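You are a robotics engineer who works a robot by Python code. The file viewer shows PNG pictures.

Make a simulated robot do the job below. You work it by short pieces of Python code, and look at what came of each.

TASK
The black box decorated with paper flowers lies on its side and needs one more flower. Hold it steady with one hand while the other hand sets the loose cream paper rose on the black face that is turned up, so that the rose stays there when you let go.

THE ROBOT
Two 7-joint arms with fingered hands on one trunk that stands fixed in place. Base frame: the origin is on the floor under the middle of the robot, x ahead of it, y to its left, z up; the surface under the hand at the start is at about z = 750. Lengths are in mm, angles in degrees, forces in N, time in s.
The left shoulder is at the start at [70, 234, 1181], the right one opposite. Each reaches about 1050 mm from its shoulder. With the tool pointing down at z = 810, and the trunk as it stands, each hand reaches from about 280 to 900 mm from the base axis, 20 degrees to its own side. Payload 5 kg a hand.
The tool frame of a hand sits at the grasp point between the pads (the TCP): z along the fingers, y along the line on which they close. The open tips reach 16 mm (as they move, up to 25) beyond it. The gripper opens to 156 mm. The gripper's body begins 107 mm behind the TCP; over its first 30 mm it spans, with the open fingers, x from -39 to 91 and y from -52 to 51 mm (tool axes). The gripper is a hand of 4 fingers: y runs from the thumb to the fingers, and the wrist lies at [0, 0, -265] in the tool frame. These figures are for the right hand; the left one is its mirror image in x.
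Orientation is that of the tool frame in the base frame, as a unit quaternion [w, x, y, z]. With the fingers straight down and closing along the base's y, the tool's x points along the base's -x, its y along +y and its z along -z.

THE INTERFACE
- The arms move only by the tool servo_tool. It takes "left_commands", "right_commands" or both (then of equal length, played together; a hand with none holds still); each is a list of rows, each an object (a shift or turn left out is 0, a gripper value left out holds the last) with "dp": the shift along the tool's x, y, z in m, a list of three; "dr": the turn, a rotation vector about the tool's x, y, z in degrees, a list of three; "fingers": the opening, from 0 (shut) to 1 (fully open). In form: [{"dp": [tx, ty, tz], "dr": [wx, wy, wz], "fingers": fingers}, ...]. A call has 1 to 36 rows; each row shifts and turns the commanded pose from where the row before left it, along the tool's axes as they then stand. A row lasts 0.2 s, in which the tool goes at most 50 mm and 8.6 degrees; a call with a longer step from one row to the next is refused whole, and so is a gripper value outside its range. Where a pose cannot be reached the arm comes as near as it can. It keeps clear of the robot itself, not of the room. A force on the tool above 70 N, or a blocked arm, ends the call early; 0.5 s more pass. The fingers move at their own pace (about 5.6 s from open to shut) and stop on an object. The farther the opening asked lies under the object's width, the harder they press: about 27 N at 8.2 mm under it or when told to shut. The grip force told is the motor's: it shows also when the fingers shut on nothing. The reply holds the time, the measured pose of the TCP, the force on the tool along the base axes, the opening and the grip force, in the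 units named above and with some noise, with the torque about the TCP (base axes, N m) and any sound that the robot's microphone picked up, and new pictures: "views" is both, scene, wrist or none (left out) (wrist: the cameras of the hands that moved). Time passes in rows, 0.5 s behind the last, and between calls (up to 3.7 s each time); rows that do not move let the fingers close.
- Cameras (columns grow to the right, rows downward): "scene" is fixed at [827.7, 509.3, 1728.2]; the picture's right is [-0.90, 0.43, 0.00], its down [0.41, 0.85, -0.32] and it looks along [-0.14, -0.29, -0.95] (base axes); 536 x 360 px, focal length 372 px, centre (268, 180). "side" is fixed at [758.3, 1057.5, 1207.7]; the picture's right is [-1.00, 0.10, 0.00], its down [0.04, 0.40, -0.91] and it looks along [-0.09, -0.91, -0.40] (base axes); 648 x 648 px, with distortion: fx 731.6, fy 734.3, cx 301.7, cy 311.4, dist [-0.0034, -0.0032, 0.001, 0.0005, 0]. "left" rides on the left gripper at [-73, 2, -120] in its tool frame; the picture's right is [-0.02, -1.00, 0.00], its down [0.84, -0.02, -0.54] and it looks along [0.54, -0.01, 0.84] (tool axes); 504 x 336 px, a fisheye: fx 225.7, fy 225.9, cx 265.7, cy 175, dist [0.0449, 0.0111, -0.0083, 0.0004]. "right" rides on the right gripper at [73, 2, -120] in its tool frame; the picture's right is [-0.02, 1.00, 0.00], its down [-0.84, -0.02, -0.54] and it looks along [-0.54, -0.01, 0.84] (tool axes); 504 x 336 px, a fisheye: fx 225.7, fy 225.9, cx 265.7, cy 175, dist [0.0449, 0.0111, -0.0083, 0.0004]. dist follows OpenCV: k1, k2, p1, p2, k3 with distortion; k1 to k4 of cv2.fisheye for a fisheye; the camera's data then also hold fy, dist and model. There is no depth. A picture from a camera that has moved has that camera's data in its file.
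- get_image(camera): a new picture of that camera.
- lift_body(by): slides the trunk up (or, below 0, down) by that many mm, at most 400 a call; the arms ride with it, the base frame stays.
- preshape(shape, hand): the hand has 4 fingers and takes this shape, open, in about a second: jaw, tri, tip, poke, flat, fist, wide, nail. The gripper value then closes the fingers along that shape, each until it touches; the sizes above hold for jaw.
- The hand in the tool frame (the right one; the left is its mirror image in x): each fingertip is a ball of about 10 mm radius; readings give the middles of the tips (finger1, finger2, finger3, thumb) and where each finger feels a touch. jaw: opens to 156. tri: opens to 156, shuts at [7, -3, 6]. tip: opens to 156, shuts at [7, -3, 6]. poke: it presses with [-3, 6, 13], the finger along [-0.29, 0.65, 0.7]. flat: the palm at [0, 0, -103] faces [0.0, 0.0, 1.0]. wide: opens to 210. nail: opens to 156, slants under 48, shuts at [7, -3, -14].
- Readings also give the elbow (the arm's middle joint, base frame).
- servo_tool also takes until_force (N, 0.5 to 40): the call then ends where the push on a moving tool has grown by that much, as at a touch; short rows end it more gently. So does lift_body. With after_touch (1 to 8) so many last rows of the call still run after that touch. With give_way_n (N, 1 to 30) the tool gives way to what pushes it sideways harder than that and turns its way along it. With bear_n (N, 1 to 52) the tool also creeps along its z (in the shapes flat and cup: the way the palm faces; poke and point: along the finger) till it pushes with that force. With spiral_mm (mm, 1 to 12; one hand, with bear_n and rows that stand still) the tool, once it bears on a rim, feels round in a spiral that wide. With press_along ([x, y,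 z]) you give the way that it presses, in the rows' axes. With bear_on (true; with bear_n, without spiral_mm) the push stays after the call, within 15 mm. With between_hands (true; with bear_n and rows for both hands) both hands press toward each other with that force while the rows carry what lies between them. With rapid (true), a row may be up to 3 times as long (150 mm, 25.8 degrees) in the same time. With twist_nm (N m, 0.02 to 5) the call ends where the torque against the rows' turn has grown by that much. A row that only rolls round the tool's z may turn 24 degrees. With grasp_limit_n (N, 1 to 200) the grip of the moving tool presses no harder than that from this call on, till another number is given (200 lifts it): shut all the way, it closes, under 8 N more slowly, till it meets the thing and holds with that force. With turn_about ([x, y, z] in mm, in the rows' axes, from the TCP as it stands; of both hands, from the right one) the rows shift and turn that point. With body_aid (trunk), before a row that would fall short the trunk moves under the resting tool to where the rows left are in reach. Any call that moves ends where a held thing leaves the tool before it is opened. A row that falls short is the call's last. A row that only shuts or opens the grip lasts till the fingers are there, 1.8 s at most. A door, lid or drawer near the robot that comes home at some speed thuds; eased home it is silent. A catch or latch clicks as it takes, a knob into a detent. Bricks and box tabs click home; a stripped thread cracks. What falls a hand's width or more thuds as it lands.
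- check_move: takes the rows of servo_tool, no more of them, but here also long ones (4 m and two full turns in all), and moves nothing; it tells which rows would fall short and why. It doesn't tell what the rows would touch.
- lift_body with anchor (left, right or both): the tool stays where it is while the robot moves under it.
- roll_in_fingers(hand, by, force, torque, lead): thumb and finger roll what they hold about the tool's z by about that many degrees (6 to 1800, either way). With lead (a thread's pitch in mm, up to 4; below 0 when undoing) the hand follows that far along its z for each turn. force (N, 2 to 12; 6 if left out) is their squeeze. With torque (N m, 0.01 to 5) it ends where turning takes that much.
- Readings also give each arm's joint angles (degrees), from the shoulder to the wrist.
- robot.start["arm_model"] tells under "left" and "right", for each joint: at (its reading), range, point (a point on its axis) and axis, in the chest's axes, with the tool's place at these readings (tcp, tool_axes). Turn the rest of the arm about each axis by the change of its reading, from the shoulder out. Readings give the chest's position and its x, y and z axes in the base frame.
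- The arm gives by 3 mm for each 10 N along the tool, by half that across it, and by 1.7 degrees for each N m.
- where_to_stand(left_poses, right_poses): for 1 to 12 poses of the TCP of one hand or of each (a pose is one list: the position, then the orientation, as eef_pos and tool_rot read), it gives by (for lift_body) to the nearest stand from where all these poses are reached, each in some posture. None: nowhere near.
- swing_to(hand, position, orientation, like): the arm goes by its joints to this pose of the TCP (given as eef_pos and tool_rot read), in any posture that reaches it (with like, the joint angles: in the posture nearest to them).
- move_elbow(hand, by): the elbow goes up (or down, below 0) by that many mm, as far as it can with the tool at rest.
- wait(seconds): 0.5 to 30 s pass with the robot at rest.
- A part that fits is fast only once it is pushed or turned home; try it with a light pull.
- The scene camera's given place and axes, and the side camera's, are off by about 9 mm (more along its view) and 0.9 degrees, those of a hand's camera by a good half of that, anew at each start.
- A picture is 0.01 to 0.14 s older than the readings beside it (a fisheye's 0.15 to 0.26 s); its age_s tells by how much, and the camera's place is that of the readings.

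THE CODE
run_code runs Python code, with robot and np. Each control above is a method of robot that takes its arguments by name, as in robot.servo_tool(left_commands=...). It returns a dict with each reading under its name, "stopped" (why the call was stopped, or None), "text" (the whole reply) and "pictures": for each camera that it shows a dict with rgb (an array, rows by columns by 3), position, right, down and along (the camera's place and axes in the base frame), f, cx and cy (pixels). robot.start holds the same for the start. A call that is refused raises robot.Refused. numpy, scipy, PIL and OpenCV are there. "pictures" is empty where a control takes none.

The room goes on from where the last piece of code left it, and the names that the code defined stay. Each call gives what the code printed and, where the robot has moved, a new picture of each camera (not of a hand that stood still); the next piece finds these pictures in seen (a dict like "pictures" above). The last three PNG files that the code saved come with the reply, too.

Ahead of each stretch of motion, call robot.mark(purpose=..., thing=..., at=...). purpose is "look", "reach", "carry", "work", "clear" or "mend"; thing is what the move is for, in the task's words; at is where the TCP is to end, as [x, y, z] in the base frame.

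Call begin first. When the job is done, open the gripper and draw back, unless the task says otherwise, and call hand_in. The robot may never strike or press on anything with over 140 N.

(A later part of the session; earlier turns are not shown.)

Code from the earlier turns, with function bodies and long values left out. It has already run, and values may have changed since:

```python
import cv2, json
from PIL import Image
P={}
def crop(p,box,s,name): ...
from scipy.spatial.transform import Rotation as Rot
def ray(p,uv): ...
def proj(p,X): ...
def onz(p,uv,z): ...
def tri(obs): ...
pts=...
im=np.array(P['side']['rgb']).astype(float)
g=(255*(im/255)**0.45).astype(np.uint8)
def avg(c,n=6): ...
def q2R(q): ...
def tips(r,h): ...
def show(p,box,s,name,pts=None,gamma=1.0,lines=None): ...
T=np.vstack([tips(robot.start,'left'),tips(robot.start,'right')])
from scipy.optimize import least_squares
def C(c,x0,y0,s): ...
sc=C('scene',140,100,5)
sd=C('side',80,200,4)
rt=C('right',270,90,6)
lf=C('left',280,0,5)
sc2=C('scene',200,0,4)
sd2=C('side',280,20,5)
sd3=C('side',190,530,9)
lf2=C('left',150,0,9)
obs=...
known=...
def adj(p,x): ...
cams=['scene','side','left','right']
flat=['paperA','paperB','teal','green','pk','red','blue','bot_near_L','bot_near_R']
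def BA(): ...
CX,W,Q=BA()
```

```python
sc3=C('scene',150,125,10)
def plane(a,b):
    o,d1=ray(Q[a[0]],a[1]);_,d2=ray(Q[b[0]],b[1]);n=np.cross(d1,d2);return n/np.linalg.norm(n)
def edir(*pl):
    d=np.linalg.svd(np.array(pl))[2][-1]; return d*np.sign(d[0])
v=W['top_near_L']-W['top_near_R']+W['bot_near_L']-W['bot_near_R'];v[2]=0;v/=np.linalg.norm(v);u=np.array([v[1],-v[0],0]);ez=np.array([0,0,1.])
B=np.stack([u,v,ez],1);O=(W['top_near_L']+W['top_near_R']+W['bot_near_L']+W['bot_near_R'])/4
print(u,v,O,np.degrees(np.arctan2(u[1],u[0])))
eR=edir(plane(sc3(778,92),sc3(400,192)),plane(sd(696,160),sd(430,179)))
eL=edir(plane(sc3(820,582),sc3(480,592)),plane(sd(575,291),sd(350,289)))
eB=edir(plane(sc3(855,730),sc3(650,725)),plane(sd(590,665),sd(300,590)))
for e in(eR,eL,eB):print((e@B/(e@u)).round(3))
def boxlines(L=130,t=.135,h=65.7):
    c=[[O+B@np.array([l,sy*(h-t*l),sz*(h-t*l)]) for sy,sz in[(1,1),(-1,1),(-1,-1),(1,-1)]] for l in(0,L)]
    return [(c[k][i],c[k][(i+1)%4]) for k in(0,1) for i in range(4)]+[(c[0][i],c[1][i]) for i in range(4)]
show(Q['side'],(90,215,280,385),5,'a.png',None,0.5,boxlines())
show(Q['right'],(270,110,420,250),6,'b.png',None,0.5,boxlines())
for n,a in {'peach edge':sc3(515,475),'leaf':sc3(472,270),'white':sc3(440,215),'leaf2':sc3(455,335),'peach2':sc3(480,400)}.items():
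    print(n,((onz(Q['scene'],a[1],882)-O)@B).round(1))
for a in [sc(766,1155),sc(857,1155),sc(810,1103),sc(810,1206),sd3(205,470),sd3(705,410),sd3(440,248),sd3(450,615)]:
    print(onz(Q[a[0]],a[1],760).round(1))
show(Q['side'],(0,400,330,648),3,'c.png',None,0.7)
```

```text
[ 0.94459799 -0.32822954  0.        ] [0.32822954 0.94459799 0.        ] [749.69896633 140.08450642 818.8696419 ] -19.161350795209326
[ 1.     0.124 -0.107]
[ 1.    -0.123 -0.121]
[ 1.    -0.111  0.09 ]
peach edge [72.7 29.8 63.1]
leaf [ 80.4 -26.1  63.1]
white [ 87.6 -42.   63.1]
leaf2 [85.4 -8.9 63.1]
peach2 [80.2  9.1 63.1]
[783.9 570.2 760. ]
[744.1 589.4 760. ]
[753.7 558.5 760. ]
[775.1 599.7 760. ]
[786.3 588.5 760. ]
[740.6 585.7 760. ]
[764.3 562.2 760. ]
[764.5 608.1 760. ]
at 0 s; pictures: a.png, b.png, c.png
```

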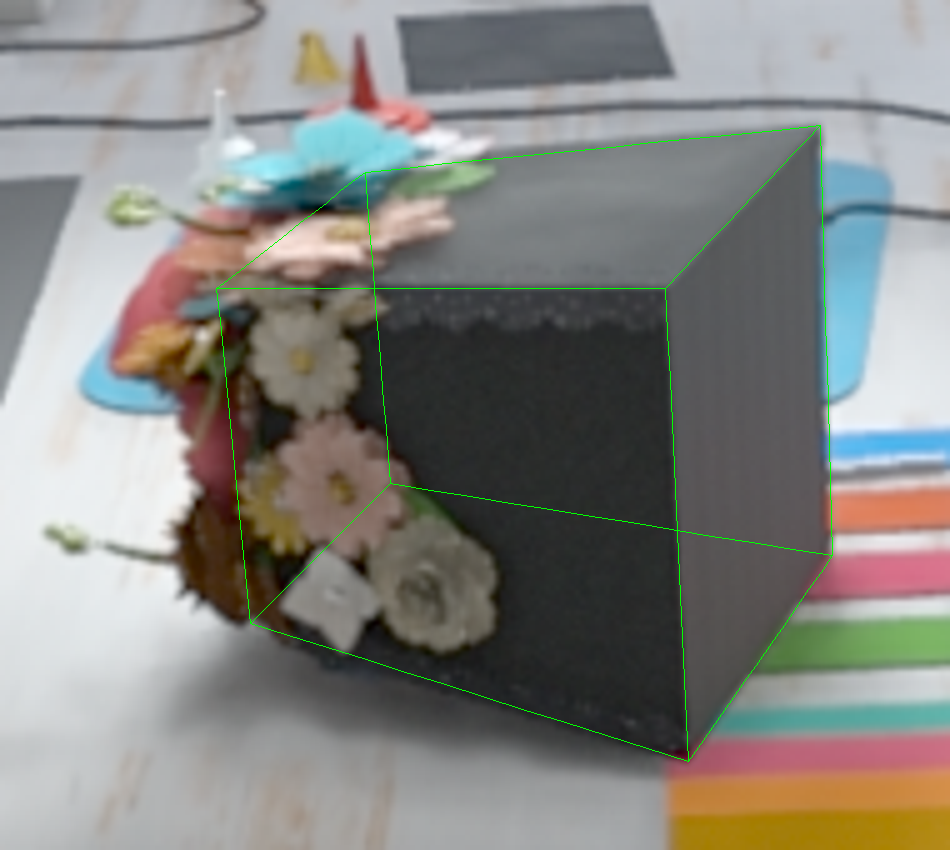

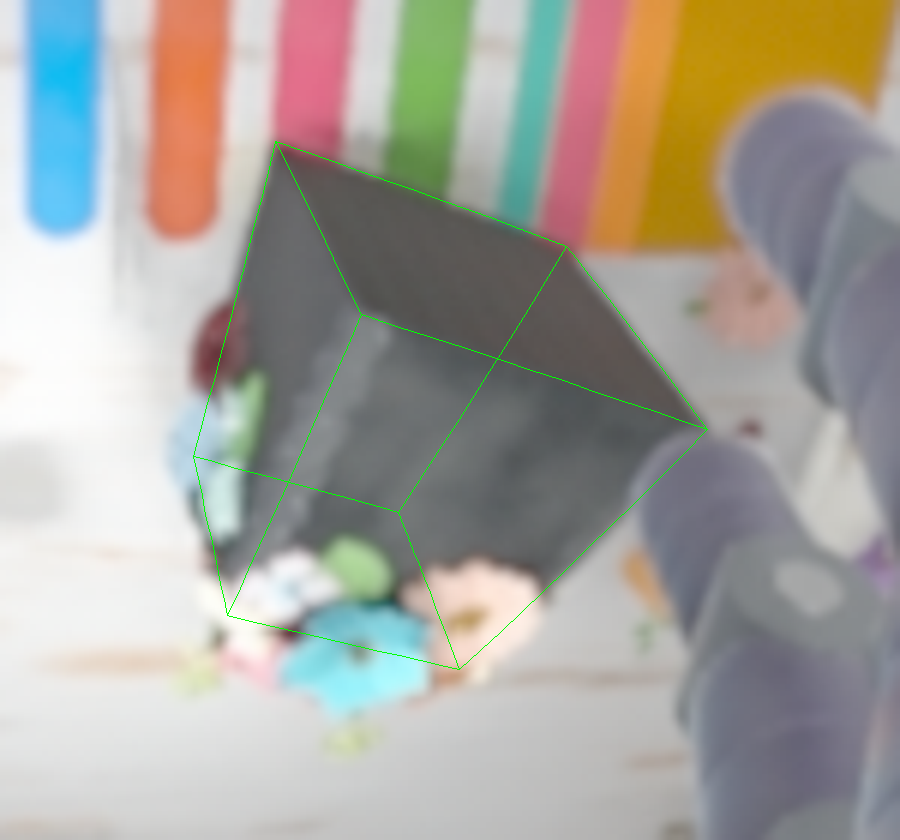

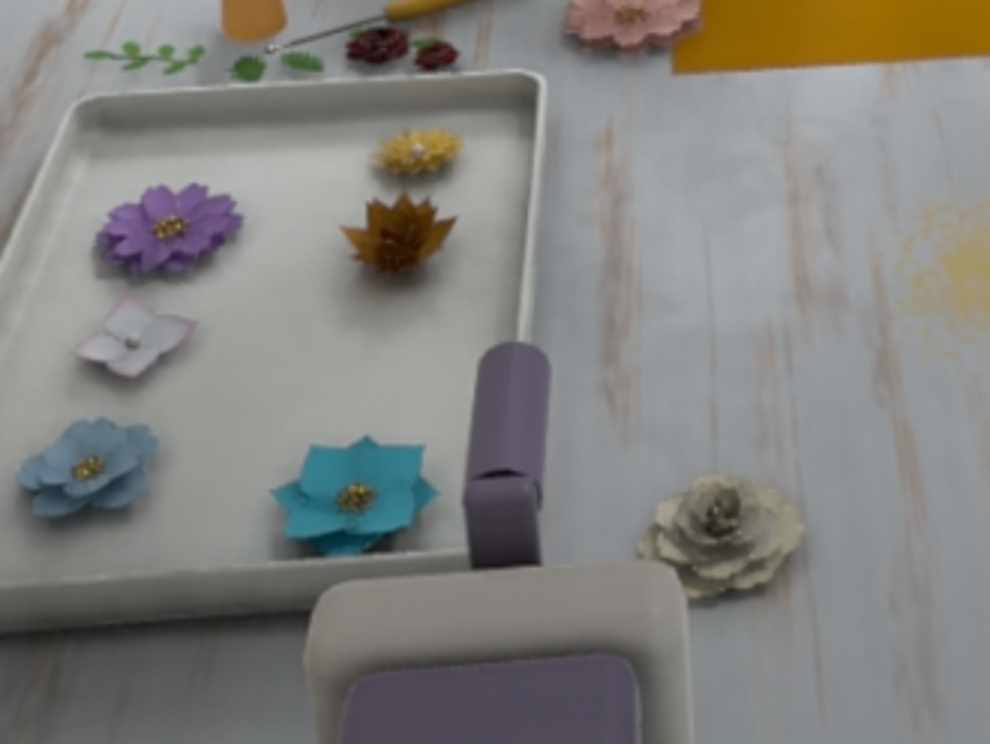

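```python
def R2q(R):
    q=Rot.from_matrix(R).as_quat();return [float(q[3]),float(q[0]),float(q[1]),float(q[2])]
Rdown=np.diag([-1.,1,-1])
def Rz(a):return Rot.from_euler('z',a,degrees=True).as_matrix()
def Ry(a):return Rot.from_euler('y',a,degrees=True).as_matrix()
def Rx(a):return Rot.from_euler('x',a,degrees=True).as_matrix()
def ori(yaw,lean): return Rz(yaw)@Ry(-lean)@Rdown
def pose(p,R):return [float(a) for a in p]+R2q(R)
s=robot.start
def tool_pt(h,uv,x):
    o,d=ray(Q[h],uv);R=q2R(s[h+'_tool_rot']);o=R.T@(o-s[h+'_eef_pos']);d=R.T@d
    return (o+d*(x-o[0])/d[0]).round(1)
print('L',tool_pt('left',(80,173),-35),tool_pt('left',(102,140),-34),tool_pt('left',(128,200),10))
print('R',tool_pt('right',(456,183),35),tool_pt('right',(429,145),34),tool_pt('right',(406,207),-10),tool_pt('right',(109,150),34),tool_pt('right',(135,213),-10))
# machine by the rose
print('handle',tri([(Q['side'],(515/3,400+350/3)),(Q['right'],(496,178))]))
for z in(752,790,850): print(z,onz(Q['left'],(139,50),z).round(),onz(Q['left'],(146,3),z).round())
print('tray',onz(Q['scene'],sc(710,1230)[1],770).round(),onz(Q['scene'],sc(515,795)[1],770).round())
for lean in(0,5,10,15,20,25):
    r=robot.where_to_stand(left_poses=[pose([764,582,768],ori(25,lean))]);print(lean,r['text'])
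for lean in(45,55,65,75):
    r=robot.where_to_stand(right_poses=[pose(O+B@np.array([23,0,10]),ori(-19.2,lean))]);print(lean,r['text'])
```

```text
L [-35.   68.2 -62.5] [-34.   80.7 -29.9] [ 10.   82.7 -23.6]
R [ 35.   70.7 -64. ] [ 34.   82.6 -28.9] [-10.   85.6 -24.8] [ 34.  -81.4 -27.4] [-10.  -82.1 -26. ]
handle (array([806. , 615.8, 847.6]), [5.4, 5.4])
752 [675. 711. 752.] [776. 685. 752.]
790 [675. 690. 790.] [768. 666. 790.]
850 [674. 656. 850.] [755. 635. 850.]
tray [823. 587. 770.] [822. 362. 770.]
0 by: None
5 by: None
10 by: -100.0
15 by: -100.0
20 by: -100.0
25 by: -100.0
45 by: -100.0
55 by: -200.0
65 by: -200.0
75 by: -200.0
at 0 s; pictures: scene, side
```

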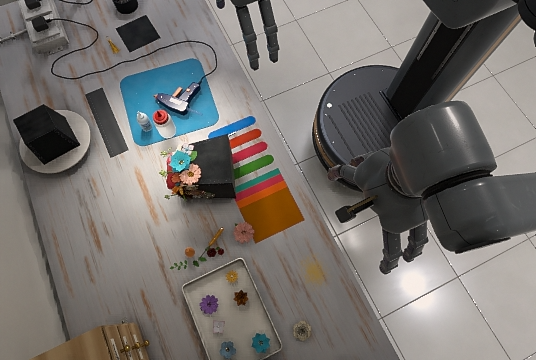

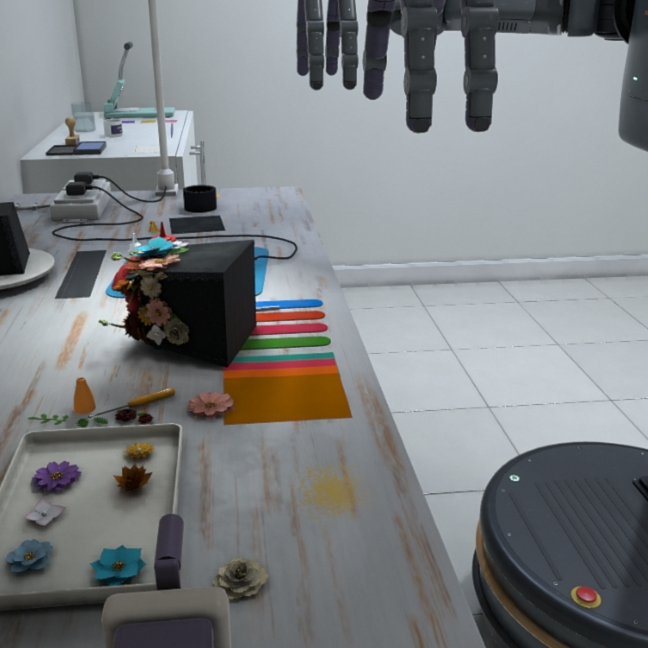

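```python
show(Q['right'],(450,120,504,230),9,'a.png',None,0.6)
show(Q['left'],(50,0,220,80),6,'b.png',None,0.6)
for z in(800,830,860,890,920):
    a=onz(Q['side'],(515/3,400+350/3),z);b=onz(Q['side'],(680/3,400+570/3),z)
    print(z,a.round(),proj(Q['scene'],a).round(),proj(Q['right'],a).round(),'| corner',b.round(),proj(Q['right'],b).round(),proj(Q['left'],b).round())
AM=robot.start['arm_model']
def fk(h,q,cz):
    m=AM[h];R=np.eye(3);t=np.zeros(3);pts=[]
    for i in range(7):
        p=np.array(m['point'][i]);a=np.array(m['axis'][i]);a=a/np.linalg.norm(a)
        pts.append(R@p+t+[0.7,0,cz])
        Ri=Rot.from_rotvec(a*np.radians(q[i]-m['at'][i])).as_matrix()
        t=t+R@(p-Ri@p);R=R@Ri
    return R@np.array(m['tcp'])+t+[0.7,0,cz],R@np.array(m['tool_axes']).T,np.array(pts)
def ik(h,p,R,cz,q0):
    lo,hi=np.array(AM[h]['range']).T;q0=np.clip(q0,lo+1,hi-1)
    def f(q):
        a,b,_=fk(h,q,cz);return np.r_[a-p,4*np.degrees(Rot.from_matrix(b@R.T).as_rotvec()),0.01*(q-q0)]
    s=least_squares(f,q0,bounds=(lo,hi));return s.x,np.linalg.norm(s.fun[:6])
for dz in(-130,-170,-200):
    cz=1180.7+dz
    for lean in(60,70):
        q,e=ik('right',O+B@np.array([12,0,15]),ori(-19.2,lean),cz,AM['right']['at']);print(dz,'R',lean,q.round(),round(e,1),fk('right',q,cz)[2][[3,5]].round().tolist())
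    for lean in(10,15,20):
        q,e=ik('left',np.array([764,582,768]),ori(25,lean),cz,AM['left']['at']);print(dz,'L',lean,q.round(),round(e,1),fk('left',q,cz)[2][[3,5]].round().tolist())
```

```text
800 [818. 553. 800.] [[277. 331.]] [[471. 175.]] | corner [773. 640. 800.] [[494. 161.]] [[155.  -3.]]
830 [814. 591. 830.] [[287. 347.]] [[486. 179.]] | corner [772. 671. 830.] [[506. 166.]] [[133.  -1.]]
860 [809. 628. 860.] [[298. 365.]] [[500. 183.]] | corner [771. 702. 860.] [[518. 171.]] [[110.   1.]]
890 [805. 665. 890.] [[309. 384.]] [[514. 187.]] | corner [770. 733. 890.] [[529. 176.]] [[85.  5.]]
920 [801. 703. 920.] [[322. 406.]] [[527. 191.]] | corner [769. 764. 920.] [[541. 181.]] [[61. 10.]]
-130 R 60 [  86.   -0. -104.   81.   29.  -93.   18.] 0.0 [[420.0, -199.0, 1016.0], [545.0, 212.0, 966.0]]
-130 R 70 [  86.   -2. -110.   80.   22.  -94.   23.] 0.0 [[419.0, -190.0, 1013.0], [526.0, 218.0, 924.0]]
-130 L 10 [  82.   54.  -75.   41. -101.   82.  -78.] 0.0 [[303.0, 498.0, 1026.0], [722.0, 563.0, 1029.0]]
-130 L 15 [  80.   59.  -76.   50. -102.   77.  -74.] 0.0 [[279.0, 517.0, 1023.0], [702.0, 553.0, 1024.0]]
-130 L 20 [  79.   63.  -76.   57. -103.   72.  -70.] 0.0 [[258.0, 531.0, 1022.0], [682.0, 544.0, 1017.0]]
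-170 R 60 [  88.   -0. -101.   82.   32.  -94.   16.] 0.0 [[422.0, -202.0, 995.0], [545.0, 212.0, 966.0]]
-170 R 70 [  89.   -1. -108.   82.   24.  -96.   21.] 0.0 [[421.0, -195.0, 992.0], [526.0, 218.0, 924.0]]
-170 L 10 [  85.   54.  -75.   41. -102.   85.  -79.] 0.0 [[304.0, 498.0, 1000.0], [722.0, 563.0, 1029.0]]
-170 L 15 [  84.   59.  -75.   50. -103.   81.  -75.] 0.0 [[280.0, 517.0, 996.0], [702.0, 553.0, 1024.0]]
-170 L 20 [  82.   63.  -75.   57. -104.   76.  -71.] 0.0 [[259.0, 532.0, 994.0], [682.0, 544.0, 1017.0]]
-200 R 60 [  91.    0. -100.   83.   33.  -95.   14.] 0.0 [[422.0, -203.0, 979.0], [545.0, 212.0, 966.0]]
-200 R 70 [  91.   -1. -106.   83.   25.  -96.   19.] 0.0 [[422.0, -197.0, 976.0], [526.0, 218.0, 924.0]]
-200 L 10 [  88.   53.  -75.   40. -103.   88.  -79.] 0.0 [[306.0, 496.0, 981.0], [722.0, 563.0, 1029.0]]
-200 L 15 [  86.   58.  -75.   49. -103.   83.  -75.] 0.0 [[282.0, 516.0, 976.0], [702.0, 553.0, 1024.0]]
-200 L 20 [  85.   63.  -75.   57. -104.   79.  -71.] 0.0 [[260.0, 531.0, 972.0], [682.0, 544.0, 1017.0]]
at 0 s; pictures: a.png, b.png
```

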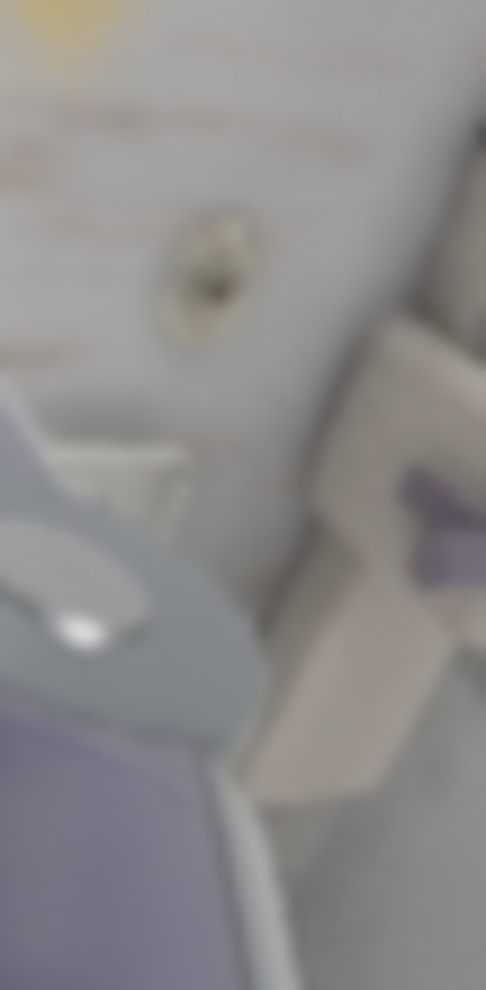

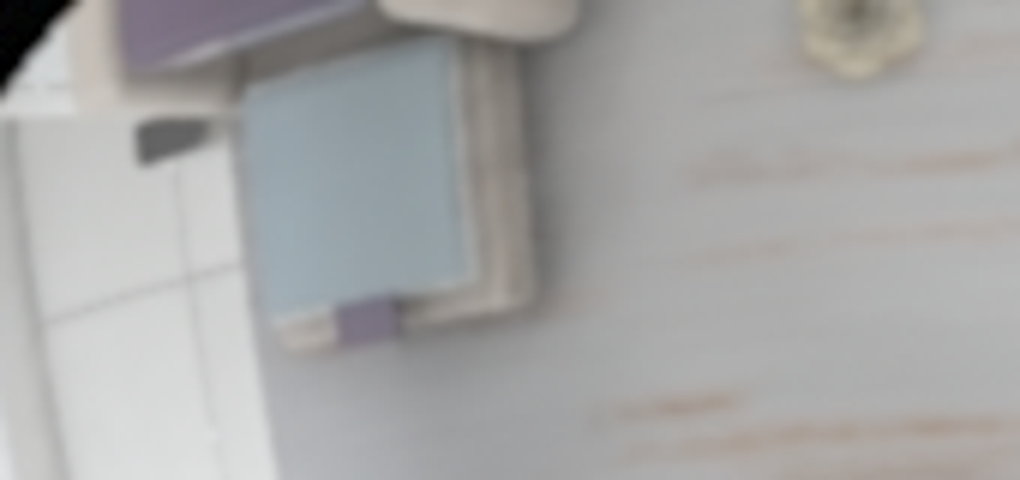

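```python
robot.mark(purpose='reach',thing='loose cream paper rose',at=[764,582,770])
r=robot.preshape(shape='tip',hand='left');print(r['text'])
r=robot.lift_body(by=-140);print(r['text'])
```

```text
t: 0.9
left_eef_pos: [597.7, 437.3, 1121.5]
left_tool_rot: [0.0, 0.0, 1.0, 0.001]
left_wrist_force: [-0.7, 0.4, -0.1]
left_ft_torque: [-0.02, -0.01, 0.0]
left_gripper_width: 156.0
left_gripper_force: 0.1
left_shape: tip
left_fingertips: [[-22.1, 87.9, 6.2], [21.3, 87.7, 5.7], [22.4, -88.1, 5.5], [-22.3, -88.1, 5.9]]
left_joint angles: [96.2, 67.8, -70.5, 79.5, -92.4, 115.2, -78.5]
left_elbow: [226.9, 546.9, 1208.8]
right_eef_pos: [616.9, -26.5, 1097.5]
right_tool_rot: [0.001, 0.0, 1.0, 0.0]
right_wrist_force: [-0.1, -0.3, -1.0]
right_ft_torque: [0.04, 0.02, 0.01]
right_gripper_width: 156.0
right_gripper_force: 0.0
right_shape: jaw
right_fingertips: [[21.6, 87.5, 6.1], [-22.6, 87.9, 6.0], [-21.6, -87.8, 6.0], [21.1, -86.8, 6.4]]
right_joint angles: [87.6, 25.5, -63.9, 97.4, 91.1, -115.2, -18.3]
right_elbow: [399.6, -360.0, 1180.6]
trunk travel left (down, up): [-566.0, 374.0]
chest position: [0.7, -0.1, 1180.7]
chest axes: [[1.0, 0.0001, -0.0002], [-0.0001, 1.0, -0.0002], [0.0002, 0.0002, 1.0]]
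t: 3.1
left_eef_pos: [597.3, 436.9, 982.9]
left_tool_rot: [0.0, 0.0, 1.0, 0.001]
left_wrist_force: [-0.1, 0.8, -0.1]
left_ft_torque: [0.02, -0.03, 0.01]
left_gripper_width: 156.0
left_gripper_force: 0.0
left_shape: tip
left_fingertips: [[-22.1, 87.9, 6.2], [21.3, 87.7, 5.7], [22.4, -88.1, 5.5], [-22.3, -88.1, 5.9]]
left_joint angles: [95.2, 67.8, -69.4, 79.5, -92.8, 115.3, -78.6]
left_elbow: [231.9, 547.7, 1069.0]
right_eef_pos: [615.8, -26.0, 956.0]
right_tool_rot: [0.001, 0.0, 1.0, 0.0]
right_wrist_force: [-0.2, 1.4, 0.4]
right_ft_torque: [-0.02, -0.02, -0.02]
right_gripper_width: 156.0
right_gripper_force: 0.1
right_shape: jaw
right_fingertips: [[21.6, 87.5, 6.1], [-22.6, 87.9, 6.0], [-21.6, -87.8, 6.0], [21.1, -86.8, 6.4]]
right_joint angles: [87.3, 25.4, -63.8, 97.4, 90.8, -115.2, -18.3]
right_elbow: [399.7, -360.2, 1043.2]
trunk travel left (down, up): [-426.0, 514.0]
chest position: [0.9, 0.1, 1043.2]
chest axes: [[1.0, 0.0, 0.0003], [0.0, 1.0, 0.0], [-0.0003, 0.0, 1.0]]
at 3 s; pictures: scene, right, left, side
```

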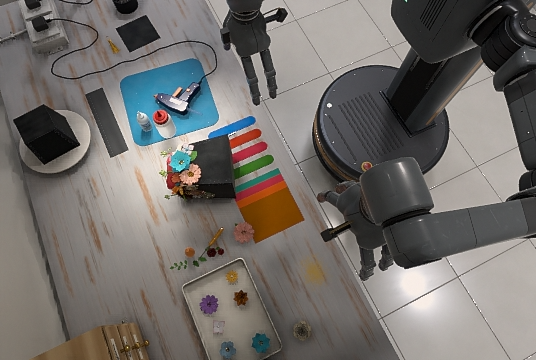

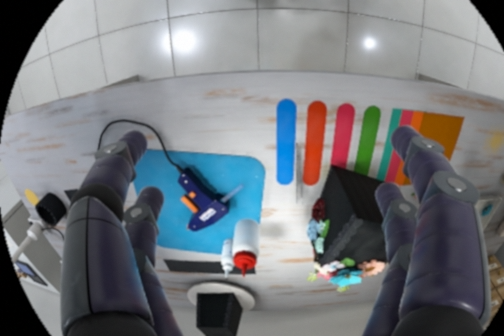

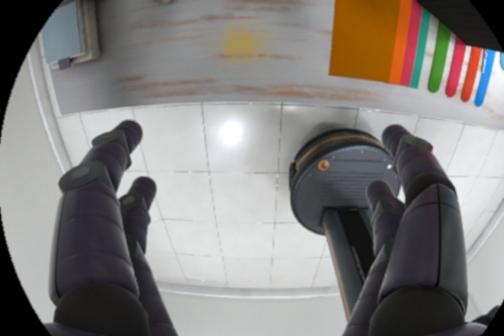

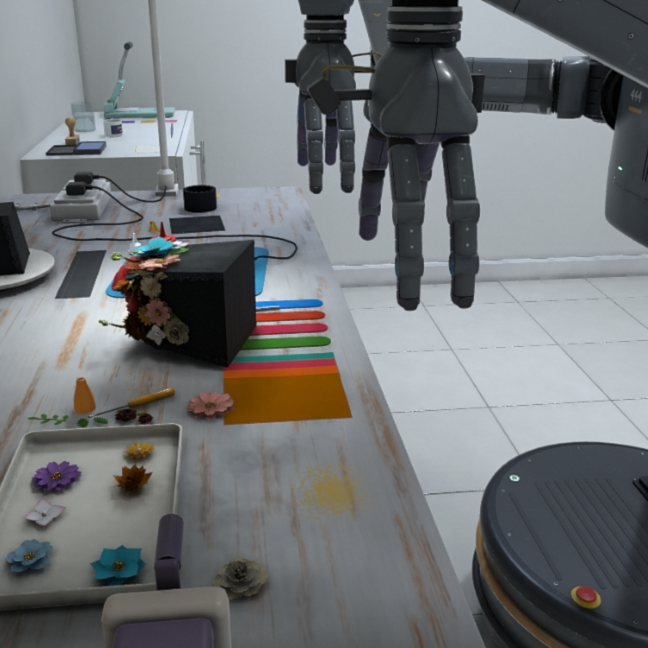

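```python
from scipy.spatial.transform import Slerp
from scipy.interpolate import PchipInterpolator
last=r
def cur(h): return np.array(last[h+'_eef_pos'],float),q2R(last[h+'_tool_rot'])
def path(wps,n,ease=True,ts=None):
    ps=np.array([w[0] for w in wps],float);Rs=Rot.from_matrix([w[1] for w in wps])
    if ts is None:
        d=[max(np.linalg.norm(ps[i+1]-ps[i])/50,np.degrees((Rs[i].inv()*Rs[i+1]).magnitude())/8.6,1e-3) for i in range(len(ps)-1)]
        ts=np.r_[0,np.cumsum(d)]/sum(d)
    s=np.linspace(0,1,n+1)
    if ease: s=0.5*s+0.5*(3*s**2-2*s**3)
    s=np.clip(s,0,ts[-1])
    return list(zip(PchipInterpolator(ts,ps)(s),Slerp(ts,Rs)(s).as_matrix()))
def rows(pp,f=None):
    out=[]
    for (p0,R0),(p1,R1) in zip(pp[:-1],pp[1:]):
        d={'dp':(R0.T@(p1-p0)/1000).tolist(),'dr':np.degrees(Rot.from_matrix(R0.T@R1).as_rotvec()).tolist()}
        if f is not None:d['fingers']=float(f)
        out.append(d)
    return out
def brief(r,hs=('left','right')):
    print('stopped',r['stopped'])
    for l in r['text'].split('\n'):
        if not(l.startswith('chest axes') or any(l.startswith(h) for h in {'left','right'}-set(hs))):print(l)
for lean in(3,5,7,9):
    RL=ori(24,lean)
    print(lean,robot.check_move(left_commands=rows(path([cur('left'),([757,579,835],RL),([764,582,768],RL)],18)))['text'])
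RR=ori(-19.2,70)
gR=O+B@np.array([13,0,14]);preR=gR-RR[:,2]*55
pr=path([cur('right'),(preR,RR)],18)
print(robot.check_move(right_commands=rows(pr)+rows(path([(preR,RR),(gR,RR)],4)))['text'])
tl=np.array(last['right_fingertips'])
for p,R in pr[::2]: print(((p+tl@R.T-O)@B).round().tolist())
```

```text
3 every row is in reach
left fingertips at the last pose, as now bent (base frame): [[749.0, 671.0, 763.0], [709.0, 653.0, 760.0], [780.0, 492.0, 761.0], [820.0, 510.0, 763.0]]
5 every row is in reach
left fingertips at the last pose, as now bent (base frame): [[749.0, 671.0, 763.0], [709.0, 653.0, 759.0], [781.0, 492.0, 760.0], [821.0, 510.0, 764.0]]
7 every row is in reach
left fingertips at the last pose, as now bent (base frame): [[749.0, 671.0, 764.0], [709.0, 653.0, 759.0], [781.0, 492.0, 759.0], [821.0, 510.0, 764.0]]
9 every row is in reach
left fingertips at the last pose, as now bent (base frame): [[749.0, 671.0, 765.0], [710.0, 653.0, 758.0], [781.0, 492.0, 758.0], [821.0, 510.0, 765.0]]
every row is in reach
right fingertips at the last pose, as now bent (base frame): [[789.0, 218.0, 811.0], [804.0, 213.0, 852.0], [746.0, 48.0, 852.0], [732.0, 53.0, 811.0]]
[[-121.0, -125.0, 131.0], [-79.0, -110.0, 131.0], [-23.0, -277.0, 131.0], [-63.0, -290.0, 131.0]]
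[[-116.0, -110.0, 120.0], [-75.0, -96.0, 124.0], [-22.0, -263.0, 127.0], [-62.0, -275.0, 122.0]]
[[-109.0, -88.0, 106.0], [-68.0, -75.0, 115.0], [-20.0, -244.0, 120.0], [-61.0, -255.0, 111.0]]
[[-100.0, -61.0, 89.0], [-60.0, -50.0, 105.0], [-20.0, -221.0, 112.0], [-58.0, -230.0, 97.0]]
[[-89.0, -32.0, 72.0], [-52.0, -24.0, 94.0], [-20.0, -196.0, 102.0], [-56.0, -203.0, 81.0]]
[[-78.0, -3.0, 55.0], [-45.0, 4.0, 83.0], [-20.0, -170.0, 92.0], [-53.0, -175.0, 64.0]]
[[-66.0, 26.0, 40.0], [-38.0, 30.0, 73.0], [-22.0, -144.0, 80.0], [-49.0, -148.0, 47.0]]
[[-55.0, 51.0, 27.0], [-32.0, 54.0, 64.0], [-23.0, -121.0, 69.0], [-46.0, -123.0, 32.0]]
[[-47.0, 73.0, 17.0], [-28.0, 74.0, 57.0], [-25.0, -102.0, 59.0], [-42.0, -102.0, 20.0]]
[[-40.0, 88.0, 10.0], [-25.0, 88.0, 52.0], [-26.0, -88.0, 51.0], [-40.0, -87.0, 11.0]]
at 3 s; pictures: scene, side
```

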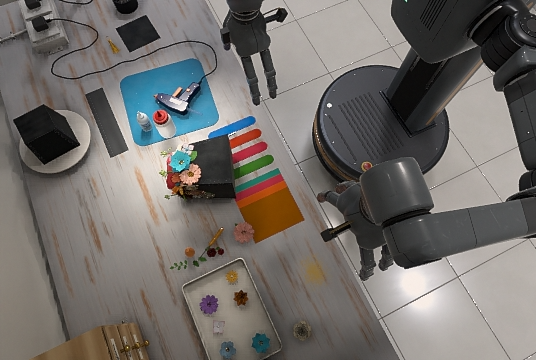

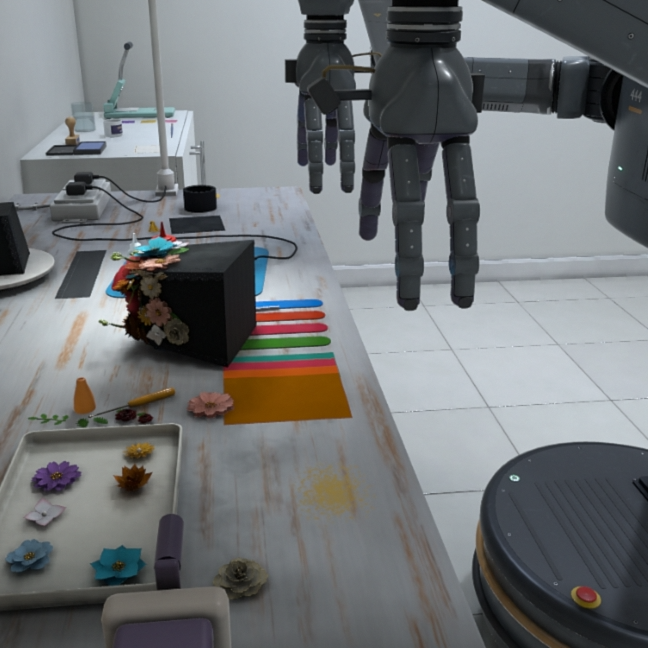

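```python
robot.mark(purpose='reach',thing='loose cream paper rose (left hand) and black box (right hand)',at=[742,570,845])
RL=ori(24,6)
pl=path([cur('left'),([742,570,845],RL)],18)
last=r=robot.servo_tool(left_commands=rows(pl,0.42),right_commands=rows(pr,1.0));brief(r)
```

```text
stopped None
t: 7.2
left_eef_pos: [743.1, 568.6, 844.4]
left_tool_rot: [0.051, -0.207, 0.977, 0.011]
left_wrist_force: [-0.1, 0.4, 0.4]
left_ft_torque: [0.01, -0.01, 0.02]
left_gripper_width: 65.0
left_gripper_force: 0.1
left_shape: tip
left_fingertips: [[-21.8, 41.3, 5.5], [22.3, 41.5, 5.5], [22.5, -42.1, 6.1], [-22.2, -42.6, 6.6]]
left_joint angles: [89.1, 54.0, -74.2, 42.2, -102.8, 93.7, -79.1]
left_elbow: [300.9, 501.9, 1042.9]
right_eef_pos: [714.8, 152.1, 853.7]
right_tool_rot: [0.563, 0.137, 0.809, -0.098]
right_wrist_force: [-0.6, 0.5, 0.0]
right_ft_torque: [0.01, 0.0, -0.02]
right_gripper_width: 156.0
right_gripper_force: 0.1
right_shape: jaw
right_fingertips: [[21.6, 87.5, 6.1], [-22.6, 87.9, 6.0], [-21.6, -87.8, 6.0], [21.1, -86.8, 6.4]]
right_joint angles: [93.7, -3.8, -112.6, 88.1, 31.3, -99.1, 28.1]
right_elbow: [417.9, -178.2, 1047.5]
left joints allow a turn about the tool's z of: [90.0, -250.0]
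right joints allow a turn about the tool's z of: [180.0, -190.0]
trunk travel left (down, up): [-426.0, 514.0]
chest position: [0.1, 1.0, 1039.2]
at 7 s; pictures: scene, right, left, side
```

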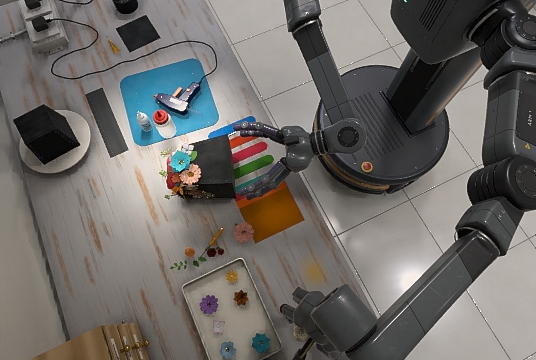

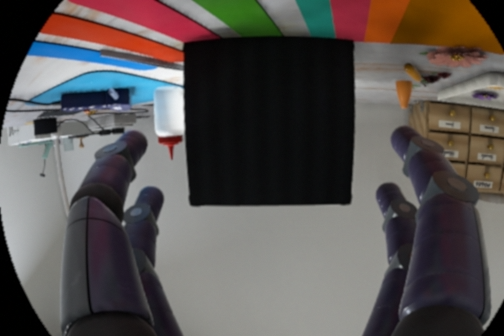

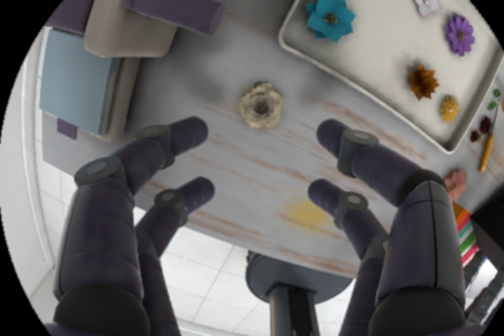

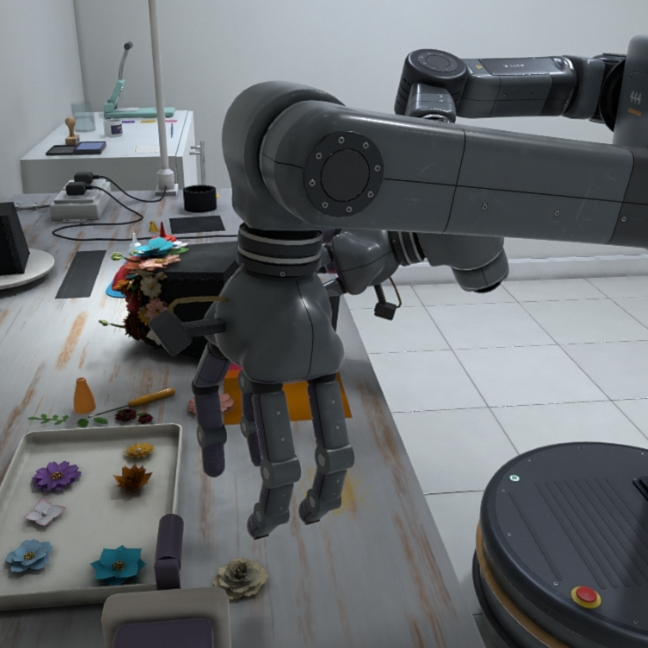

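```python
S1=last
for c in cams:P[c+'_1']=avg(c,5);Q[c+'_1']=adj(P[c+'_1'],CX[c])
TL1=tips(last,'left');TR1=tips(last,'right')
show(Q['left_1'],(100,0,360,220),5,'a.png',np.vstack([TL1,W['rose']]),0.7)
show(Q['right_1'],(110,20,430,230),4,'b.png',np.vstack([TR1]+[W[k] for k in['top_near_R','top_near_L','bot_near_L','bot_near_R']]),0.7)
show(Q['side_1'],(90,420,370,620),5,'c.png',np.vstack([TL1,W['rose']]),0.7)
```

```text
at 7 s; pictures: a.png, b.png, c.png
```

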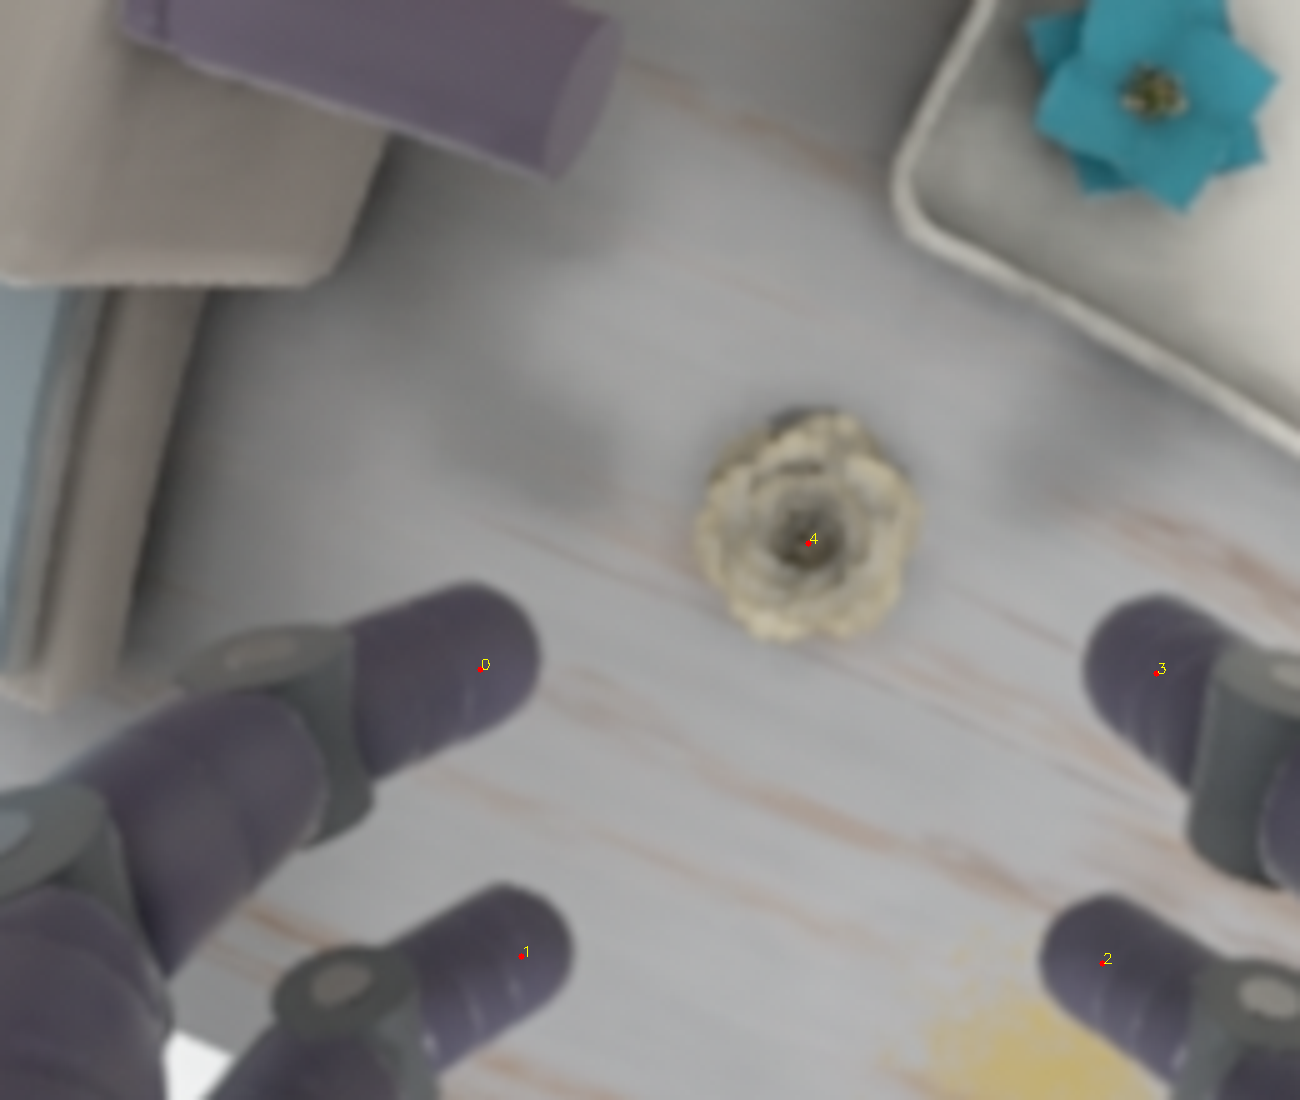

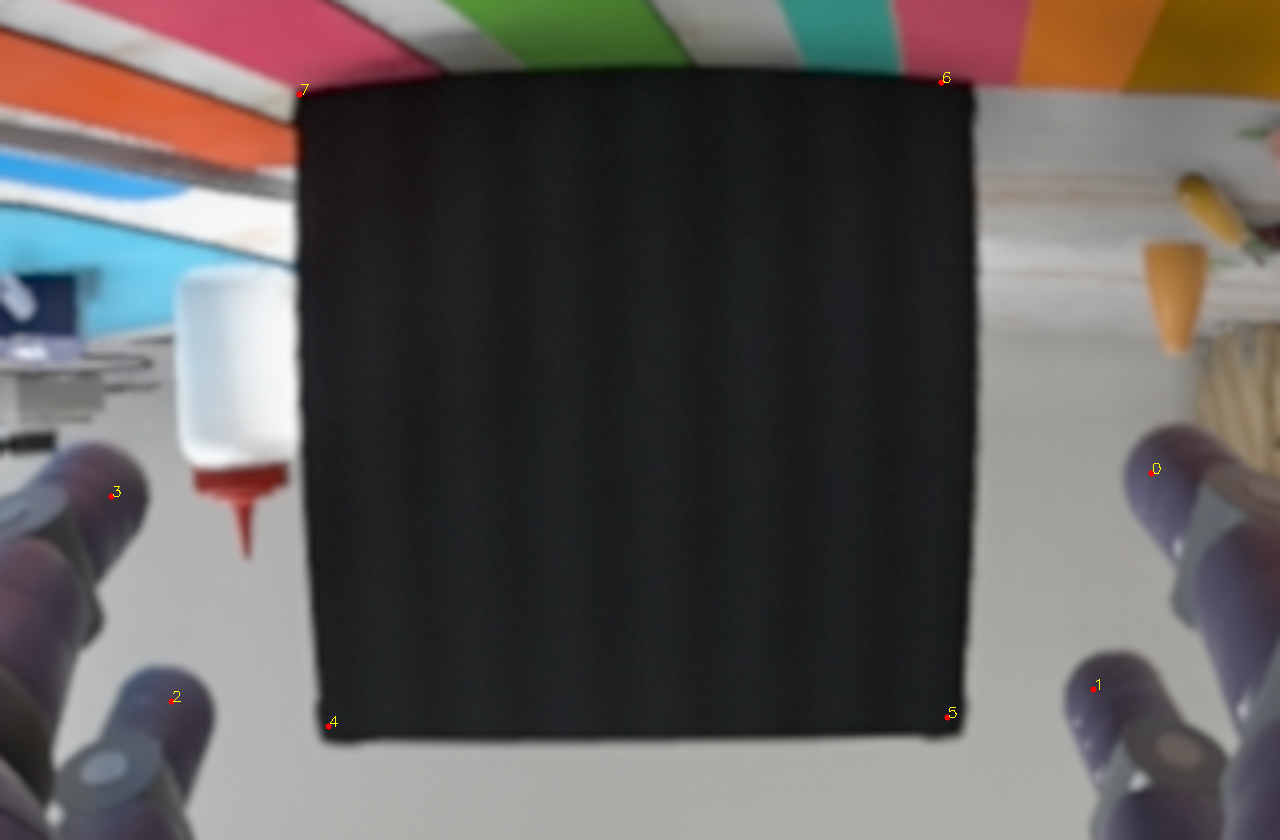

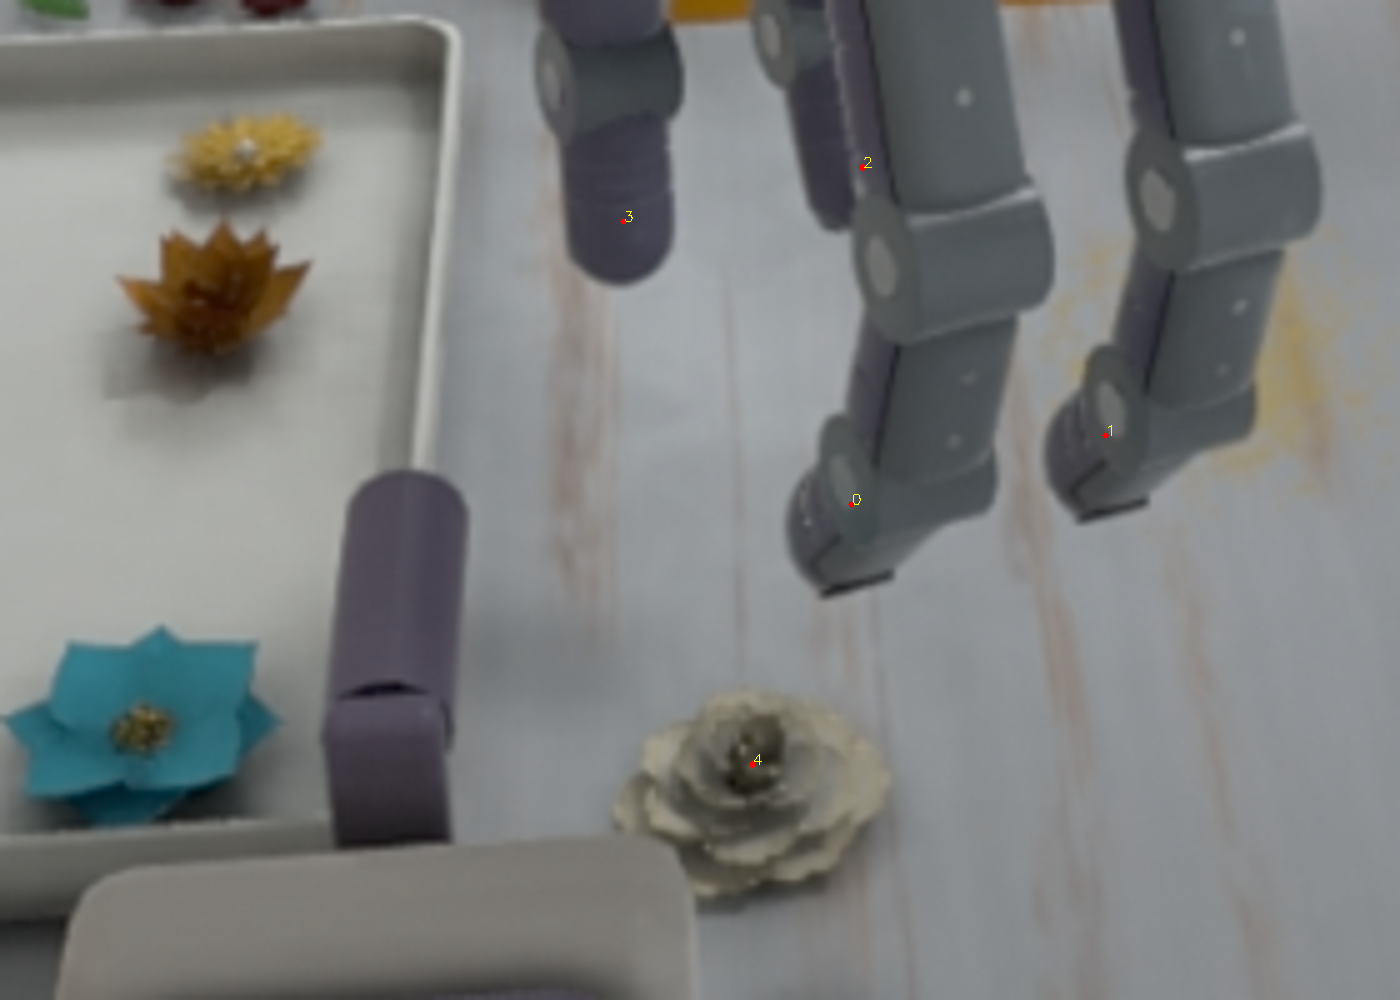

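```python
l1=C('left_1',100,0,5);r1=C('right_1',110,20,4);s1=C('side_1',90,420,5)
obs['top_near_R'].append(r1(322,742));obs['top_near_L'].append(r1(964,736));obs['bot_near_L'].append(r1(974,84));obs['bot_near_R'].append(r1(299,93))
obs['rose']=[sc(810,1155),s1(752,793),l1(808,527)]
obs['rose_top']=[s1(755,748),l1(806,533)]
obs['tealfl']=[sc(605,1213),s1(143,730),l1(1153,95)]
obs['traycorner']=[sc(706,1238),l1(905,205)]
obs['crank_tip']=[s1(408,525),l1(583,97)]
obs['mach']=[s1(680,850),l1(315,280)]
known+=[(TL1[0],l1(468,655)),(TL1[1],l1(512,947)),(TL1[2],l1(1102,957)),(TL1[3],l1(1156,667)),(TL1[3],s1(621,231)),(TL1[0],s1(850,520)),(TL1[1],s1(1107,448)),
(TR1[0],r1(1176,476)),(TR1[1],r1(1114,700)),(TR1[2],r1(166,714)),(TR1[3],r1(97,494))]
CX,W,Q=BA()
v=W['top_near_L']-W['top_near_R']+W['bot_near_L']-W['bot_near_R'];v[2]=0;v/=np.linalg.norm(v);u=np.array([v[1],-v[0],0])
B=np.stack([u,v,ez],1);O=(W['top_near_L']+W['top_near_R']+W['bot_near_L']+W['bot_near_R'])/4
print(O,np.degrees(np.arctan2(u[1],u[0])),(cur('right')[0]-O)@B)
def tool_pt(k,r,uv,x):
    h=k.split('_')[0];o,d=ray(Q[k],uv);R=q2R(r[h+'_tool_rot']);o=R.T@(o-r[h+'_eef_pos']);d=R.T@d
    return (o+d*(x-o[0])/d[0]).round(1)
print(tool_pt('left_1',last,l1(265,655)[1],-34),tool_pt('left_1',last,(96,167),-35),tool_pt('left_1',last,(360,135),-34))
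for a in[l1(695,535),l1(922,515),l1(825,410),l1(780,642),l1(860,635),l1(720,460)]:print(onz(Q[a[0]],a[1],757).round(1))
```

```text
40.901010200909425 table 753.9151874955156
{'scene': array([-1.53, -5.82, -0.15,  1.09,  0.4 , -0.14]), 'side': array([-1.18,  3.06,  8.21,  0.24,  0.11,  0.32]), 'left': array([3.76, 2.27, 1.08, 0.24, 0.28, 0.08]), 'right': array([-5.  , -2.84,  5.52,  0.3 ,  0.6 , -0.08])}
top_near_R [727.6  78.9 885.7] [0.7, 0.2, 0.5, 0.6, 0.3]
top_near_L [770.1 203.6 886.4] [0.2, 0.3, 0.2]
bot_near_L [771.4 203.2 755.6] [1.0, 0.9, 1.0, 0.6, 0.5]
bot_near_R [728.8  79.2 755.4] [0.9, 0.1, 0.9, 0.2]
paperA [629.8 336.8 753.5] [0.3, 0.6, 0.5, 0.5]
paperB [775.9 337.9 754.2] [0.5, 0.3]
teal [628.1 172.6 754.1] [0.5, 0.2, 0.6, 0.6]
blue flower [862.   98.1 880.8] [0.1, 0.1]
peach [853.4 135.8 879.8] [0.6, 0.4, 0.5]
pink [792.4 297.3 756.3] [0.4, 0.1, 0.2]
rose [764.2 579.4 755.8] [0.2, 0.1, 0.1]
green [626.6 137.4 754.3] [0.4, 0.3, 0.7]
pk [625.   93.3 754.4] [0.3, 0.1, 0.3]
red [622.9  48.2 754.4] [0.2, 0.1, 0.2]
blue [620.3   2.3 754.4] [0.2, 0.0, 0.2]
rose_top [763.8 579.6 765.4] [0.7, 0.9]
tealfl [865.5 559.2 760.6] [0.1, 0.2, 0.2]
traycorner [826.1 589.4 758.5] [0.4, 0.1]
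crank_tip [810.5 624.2 852.5] [0.3, 0.2]
mach [778.1 657.6 820.9] [6.5, 2.2]
[[1.0, 0.7], [0.4, -0.1], [0.0, 0.7], [-0.4, -0.7], [-0.5, -0.7], [0.2, -0.1], [-0.8, 0.0], [0.1, -0.9], [0.1, -0.9], [-0.7, 1.0], [-0.4, -0.1], [-0.8, 0.1], [0.8, -0.5], [0.1, -0.3], [-0.2, -0.5], [-0.0, -1.5], [0.5, 0.1], [0.7, -0.9], [0.4, -0.5], [0.2, 0.6], [-0.3, -0.6], [-0.9, -0.3], [0.2, 1.8]]
[749.45804523 141.22756209 820.77020119] -18.89565825184873 [-36.31131231  -0.93733862  32.92979881]
[-34.   52.5 -24.9] [-35.  60. -61.] [-34.  -46.6 -26.4]
[754.1 598.4 757. ]
[775.8 561.1 757. ]
[785.8 586.  757. ]
[741.6 574.9 757. ]
[749.5 561.4 757. ]
[769.2 599.8 757. ]
at 7 s; pictures: none, as the robot has not moved
```

```python
RL=ori(24,3.5);RR=ori(-18.9,70)
gR=O+B@np.array([13,0,13])
gL=np.array([763.7,579.4,778.5])
pl=path([cur('left'),([761,578.3,808],RL),(gL,RL)],10)
pr=path([cur('right'),(gR,RR)],10)
c=robot.check_move(left_commands=rows(pl),right_commands=rows(pr));print(c['text'])
if 'every row is in reach' in c['text']:
    robot.mark(purpose='reach',thing='loose cream paper rose (left hand) and black box (right hand)',at=gL.tolist())
    last=r=robot.servo_tool(left_commands=rows(pl,0.31),right_commands=rows(pr,1.0));brief(r)
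    for c in cams:P[c+'_2']=avg(c,3);Q[c+'_2']=adj(P[c+'_2'],CX[c])
    show(Q['left_2'],(160,70,370,240),5,'a.png',np.vstack([tips(last,'left'),W['rose']]),0.7)
    show(Q['side_2'],(120,420,370,640),4,'b.png',None,0.7)
```

```text
every row is in reach
left fingertips at the last pose, as now bent (base frame): [[766.0, 628.0, 774.0], [726.0, 610.0, 771.0], [760.0, 533.0, 772.0], [800.0, 551.0, 774.0]]
right fingertips at the last pose, as now bent (base frame): [[787.0, 220.0, 810.0], [801.0, 215.0, 852.0], [745.0, 50.0, 851.0], [731.0, 55.0, 810.0]]
stopped None
t: 9.6
left_eef_pos: [763.4, 580.9, 777.8]
left_tool_rot: [0.031, -0.208, 0.978, 0.004]
left_wrist_force: [-0.1, 0.5, 0.0]
left_ft_torque: [0.02, -0.01, 0.03]
left_gripper_width: 47.4
left_gripper_force: 0.1
left_shape: tip
left_fingertips: [[-22.6, 33.2, 5.3], [22.3, 33.2, 5.9], [22.2, -32.8, 5.9], [-22.2, -33.8, 6.2]]
left_joint angles: [85.7, 45.7, -74.3, 26.3, -102.5, 89.2, -86.1]
left_elbow: [338.8, 464.5, 1027.5]
right_eef_pos: [761.8, 138.0, 832.9]
right_tool_rot: [0.566, 0.136, 0.807, -0.094]
right_wrist_force: [0.2, 0.7, 0.4]
right_ft_torque: [0.01, 0.01, -0.02]
right_gripper_width: 156.0
right_gripper_force: 0.0
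right_shape: jaw
right_fingertips: [[21.6, 87.5, 6.1], [-22.6, 87.9, 6.0], [-21.6, -87.8, 6.0], [21.1, -86.8, 6.4]]
right_joint angles: [92.4, -3.3, -115.4, 82.1, 29.6, -92.2, 27.6]
right_elbow: [420.0, -186.2, 1041.9]
left joints allow a turn about the tool's z of: [80.0, -250.0]
right joints allow a turn about the tool's z of: [180.0, -180.0]
trunk travel left (down, up): [-426.0, 514.0]
chest position: [0.2, 0.9, 1039.7]
at 10 s; pictures: scene, right, left, side, a.png, b.png
```

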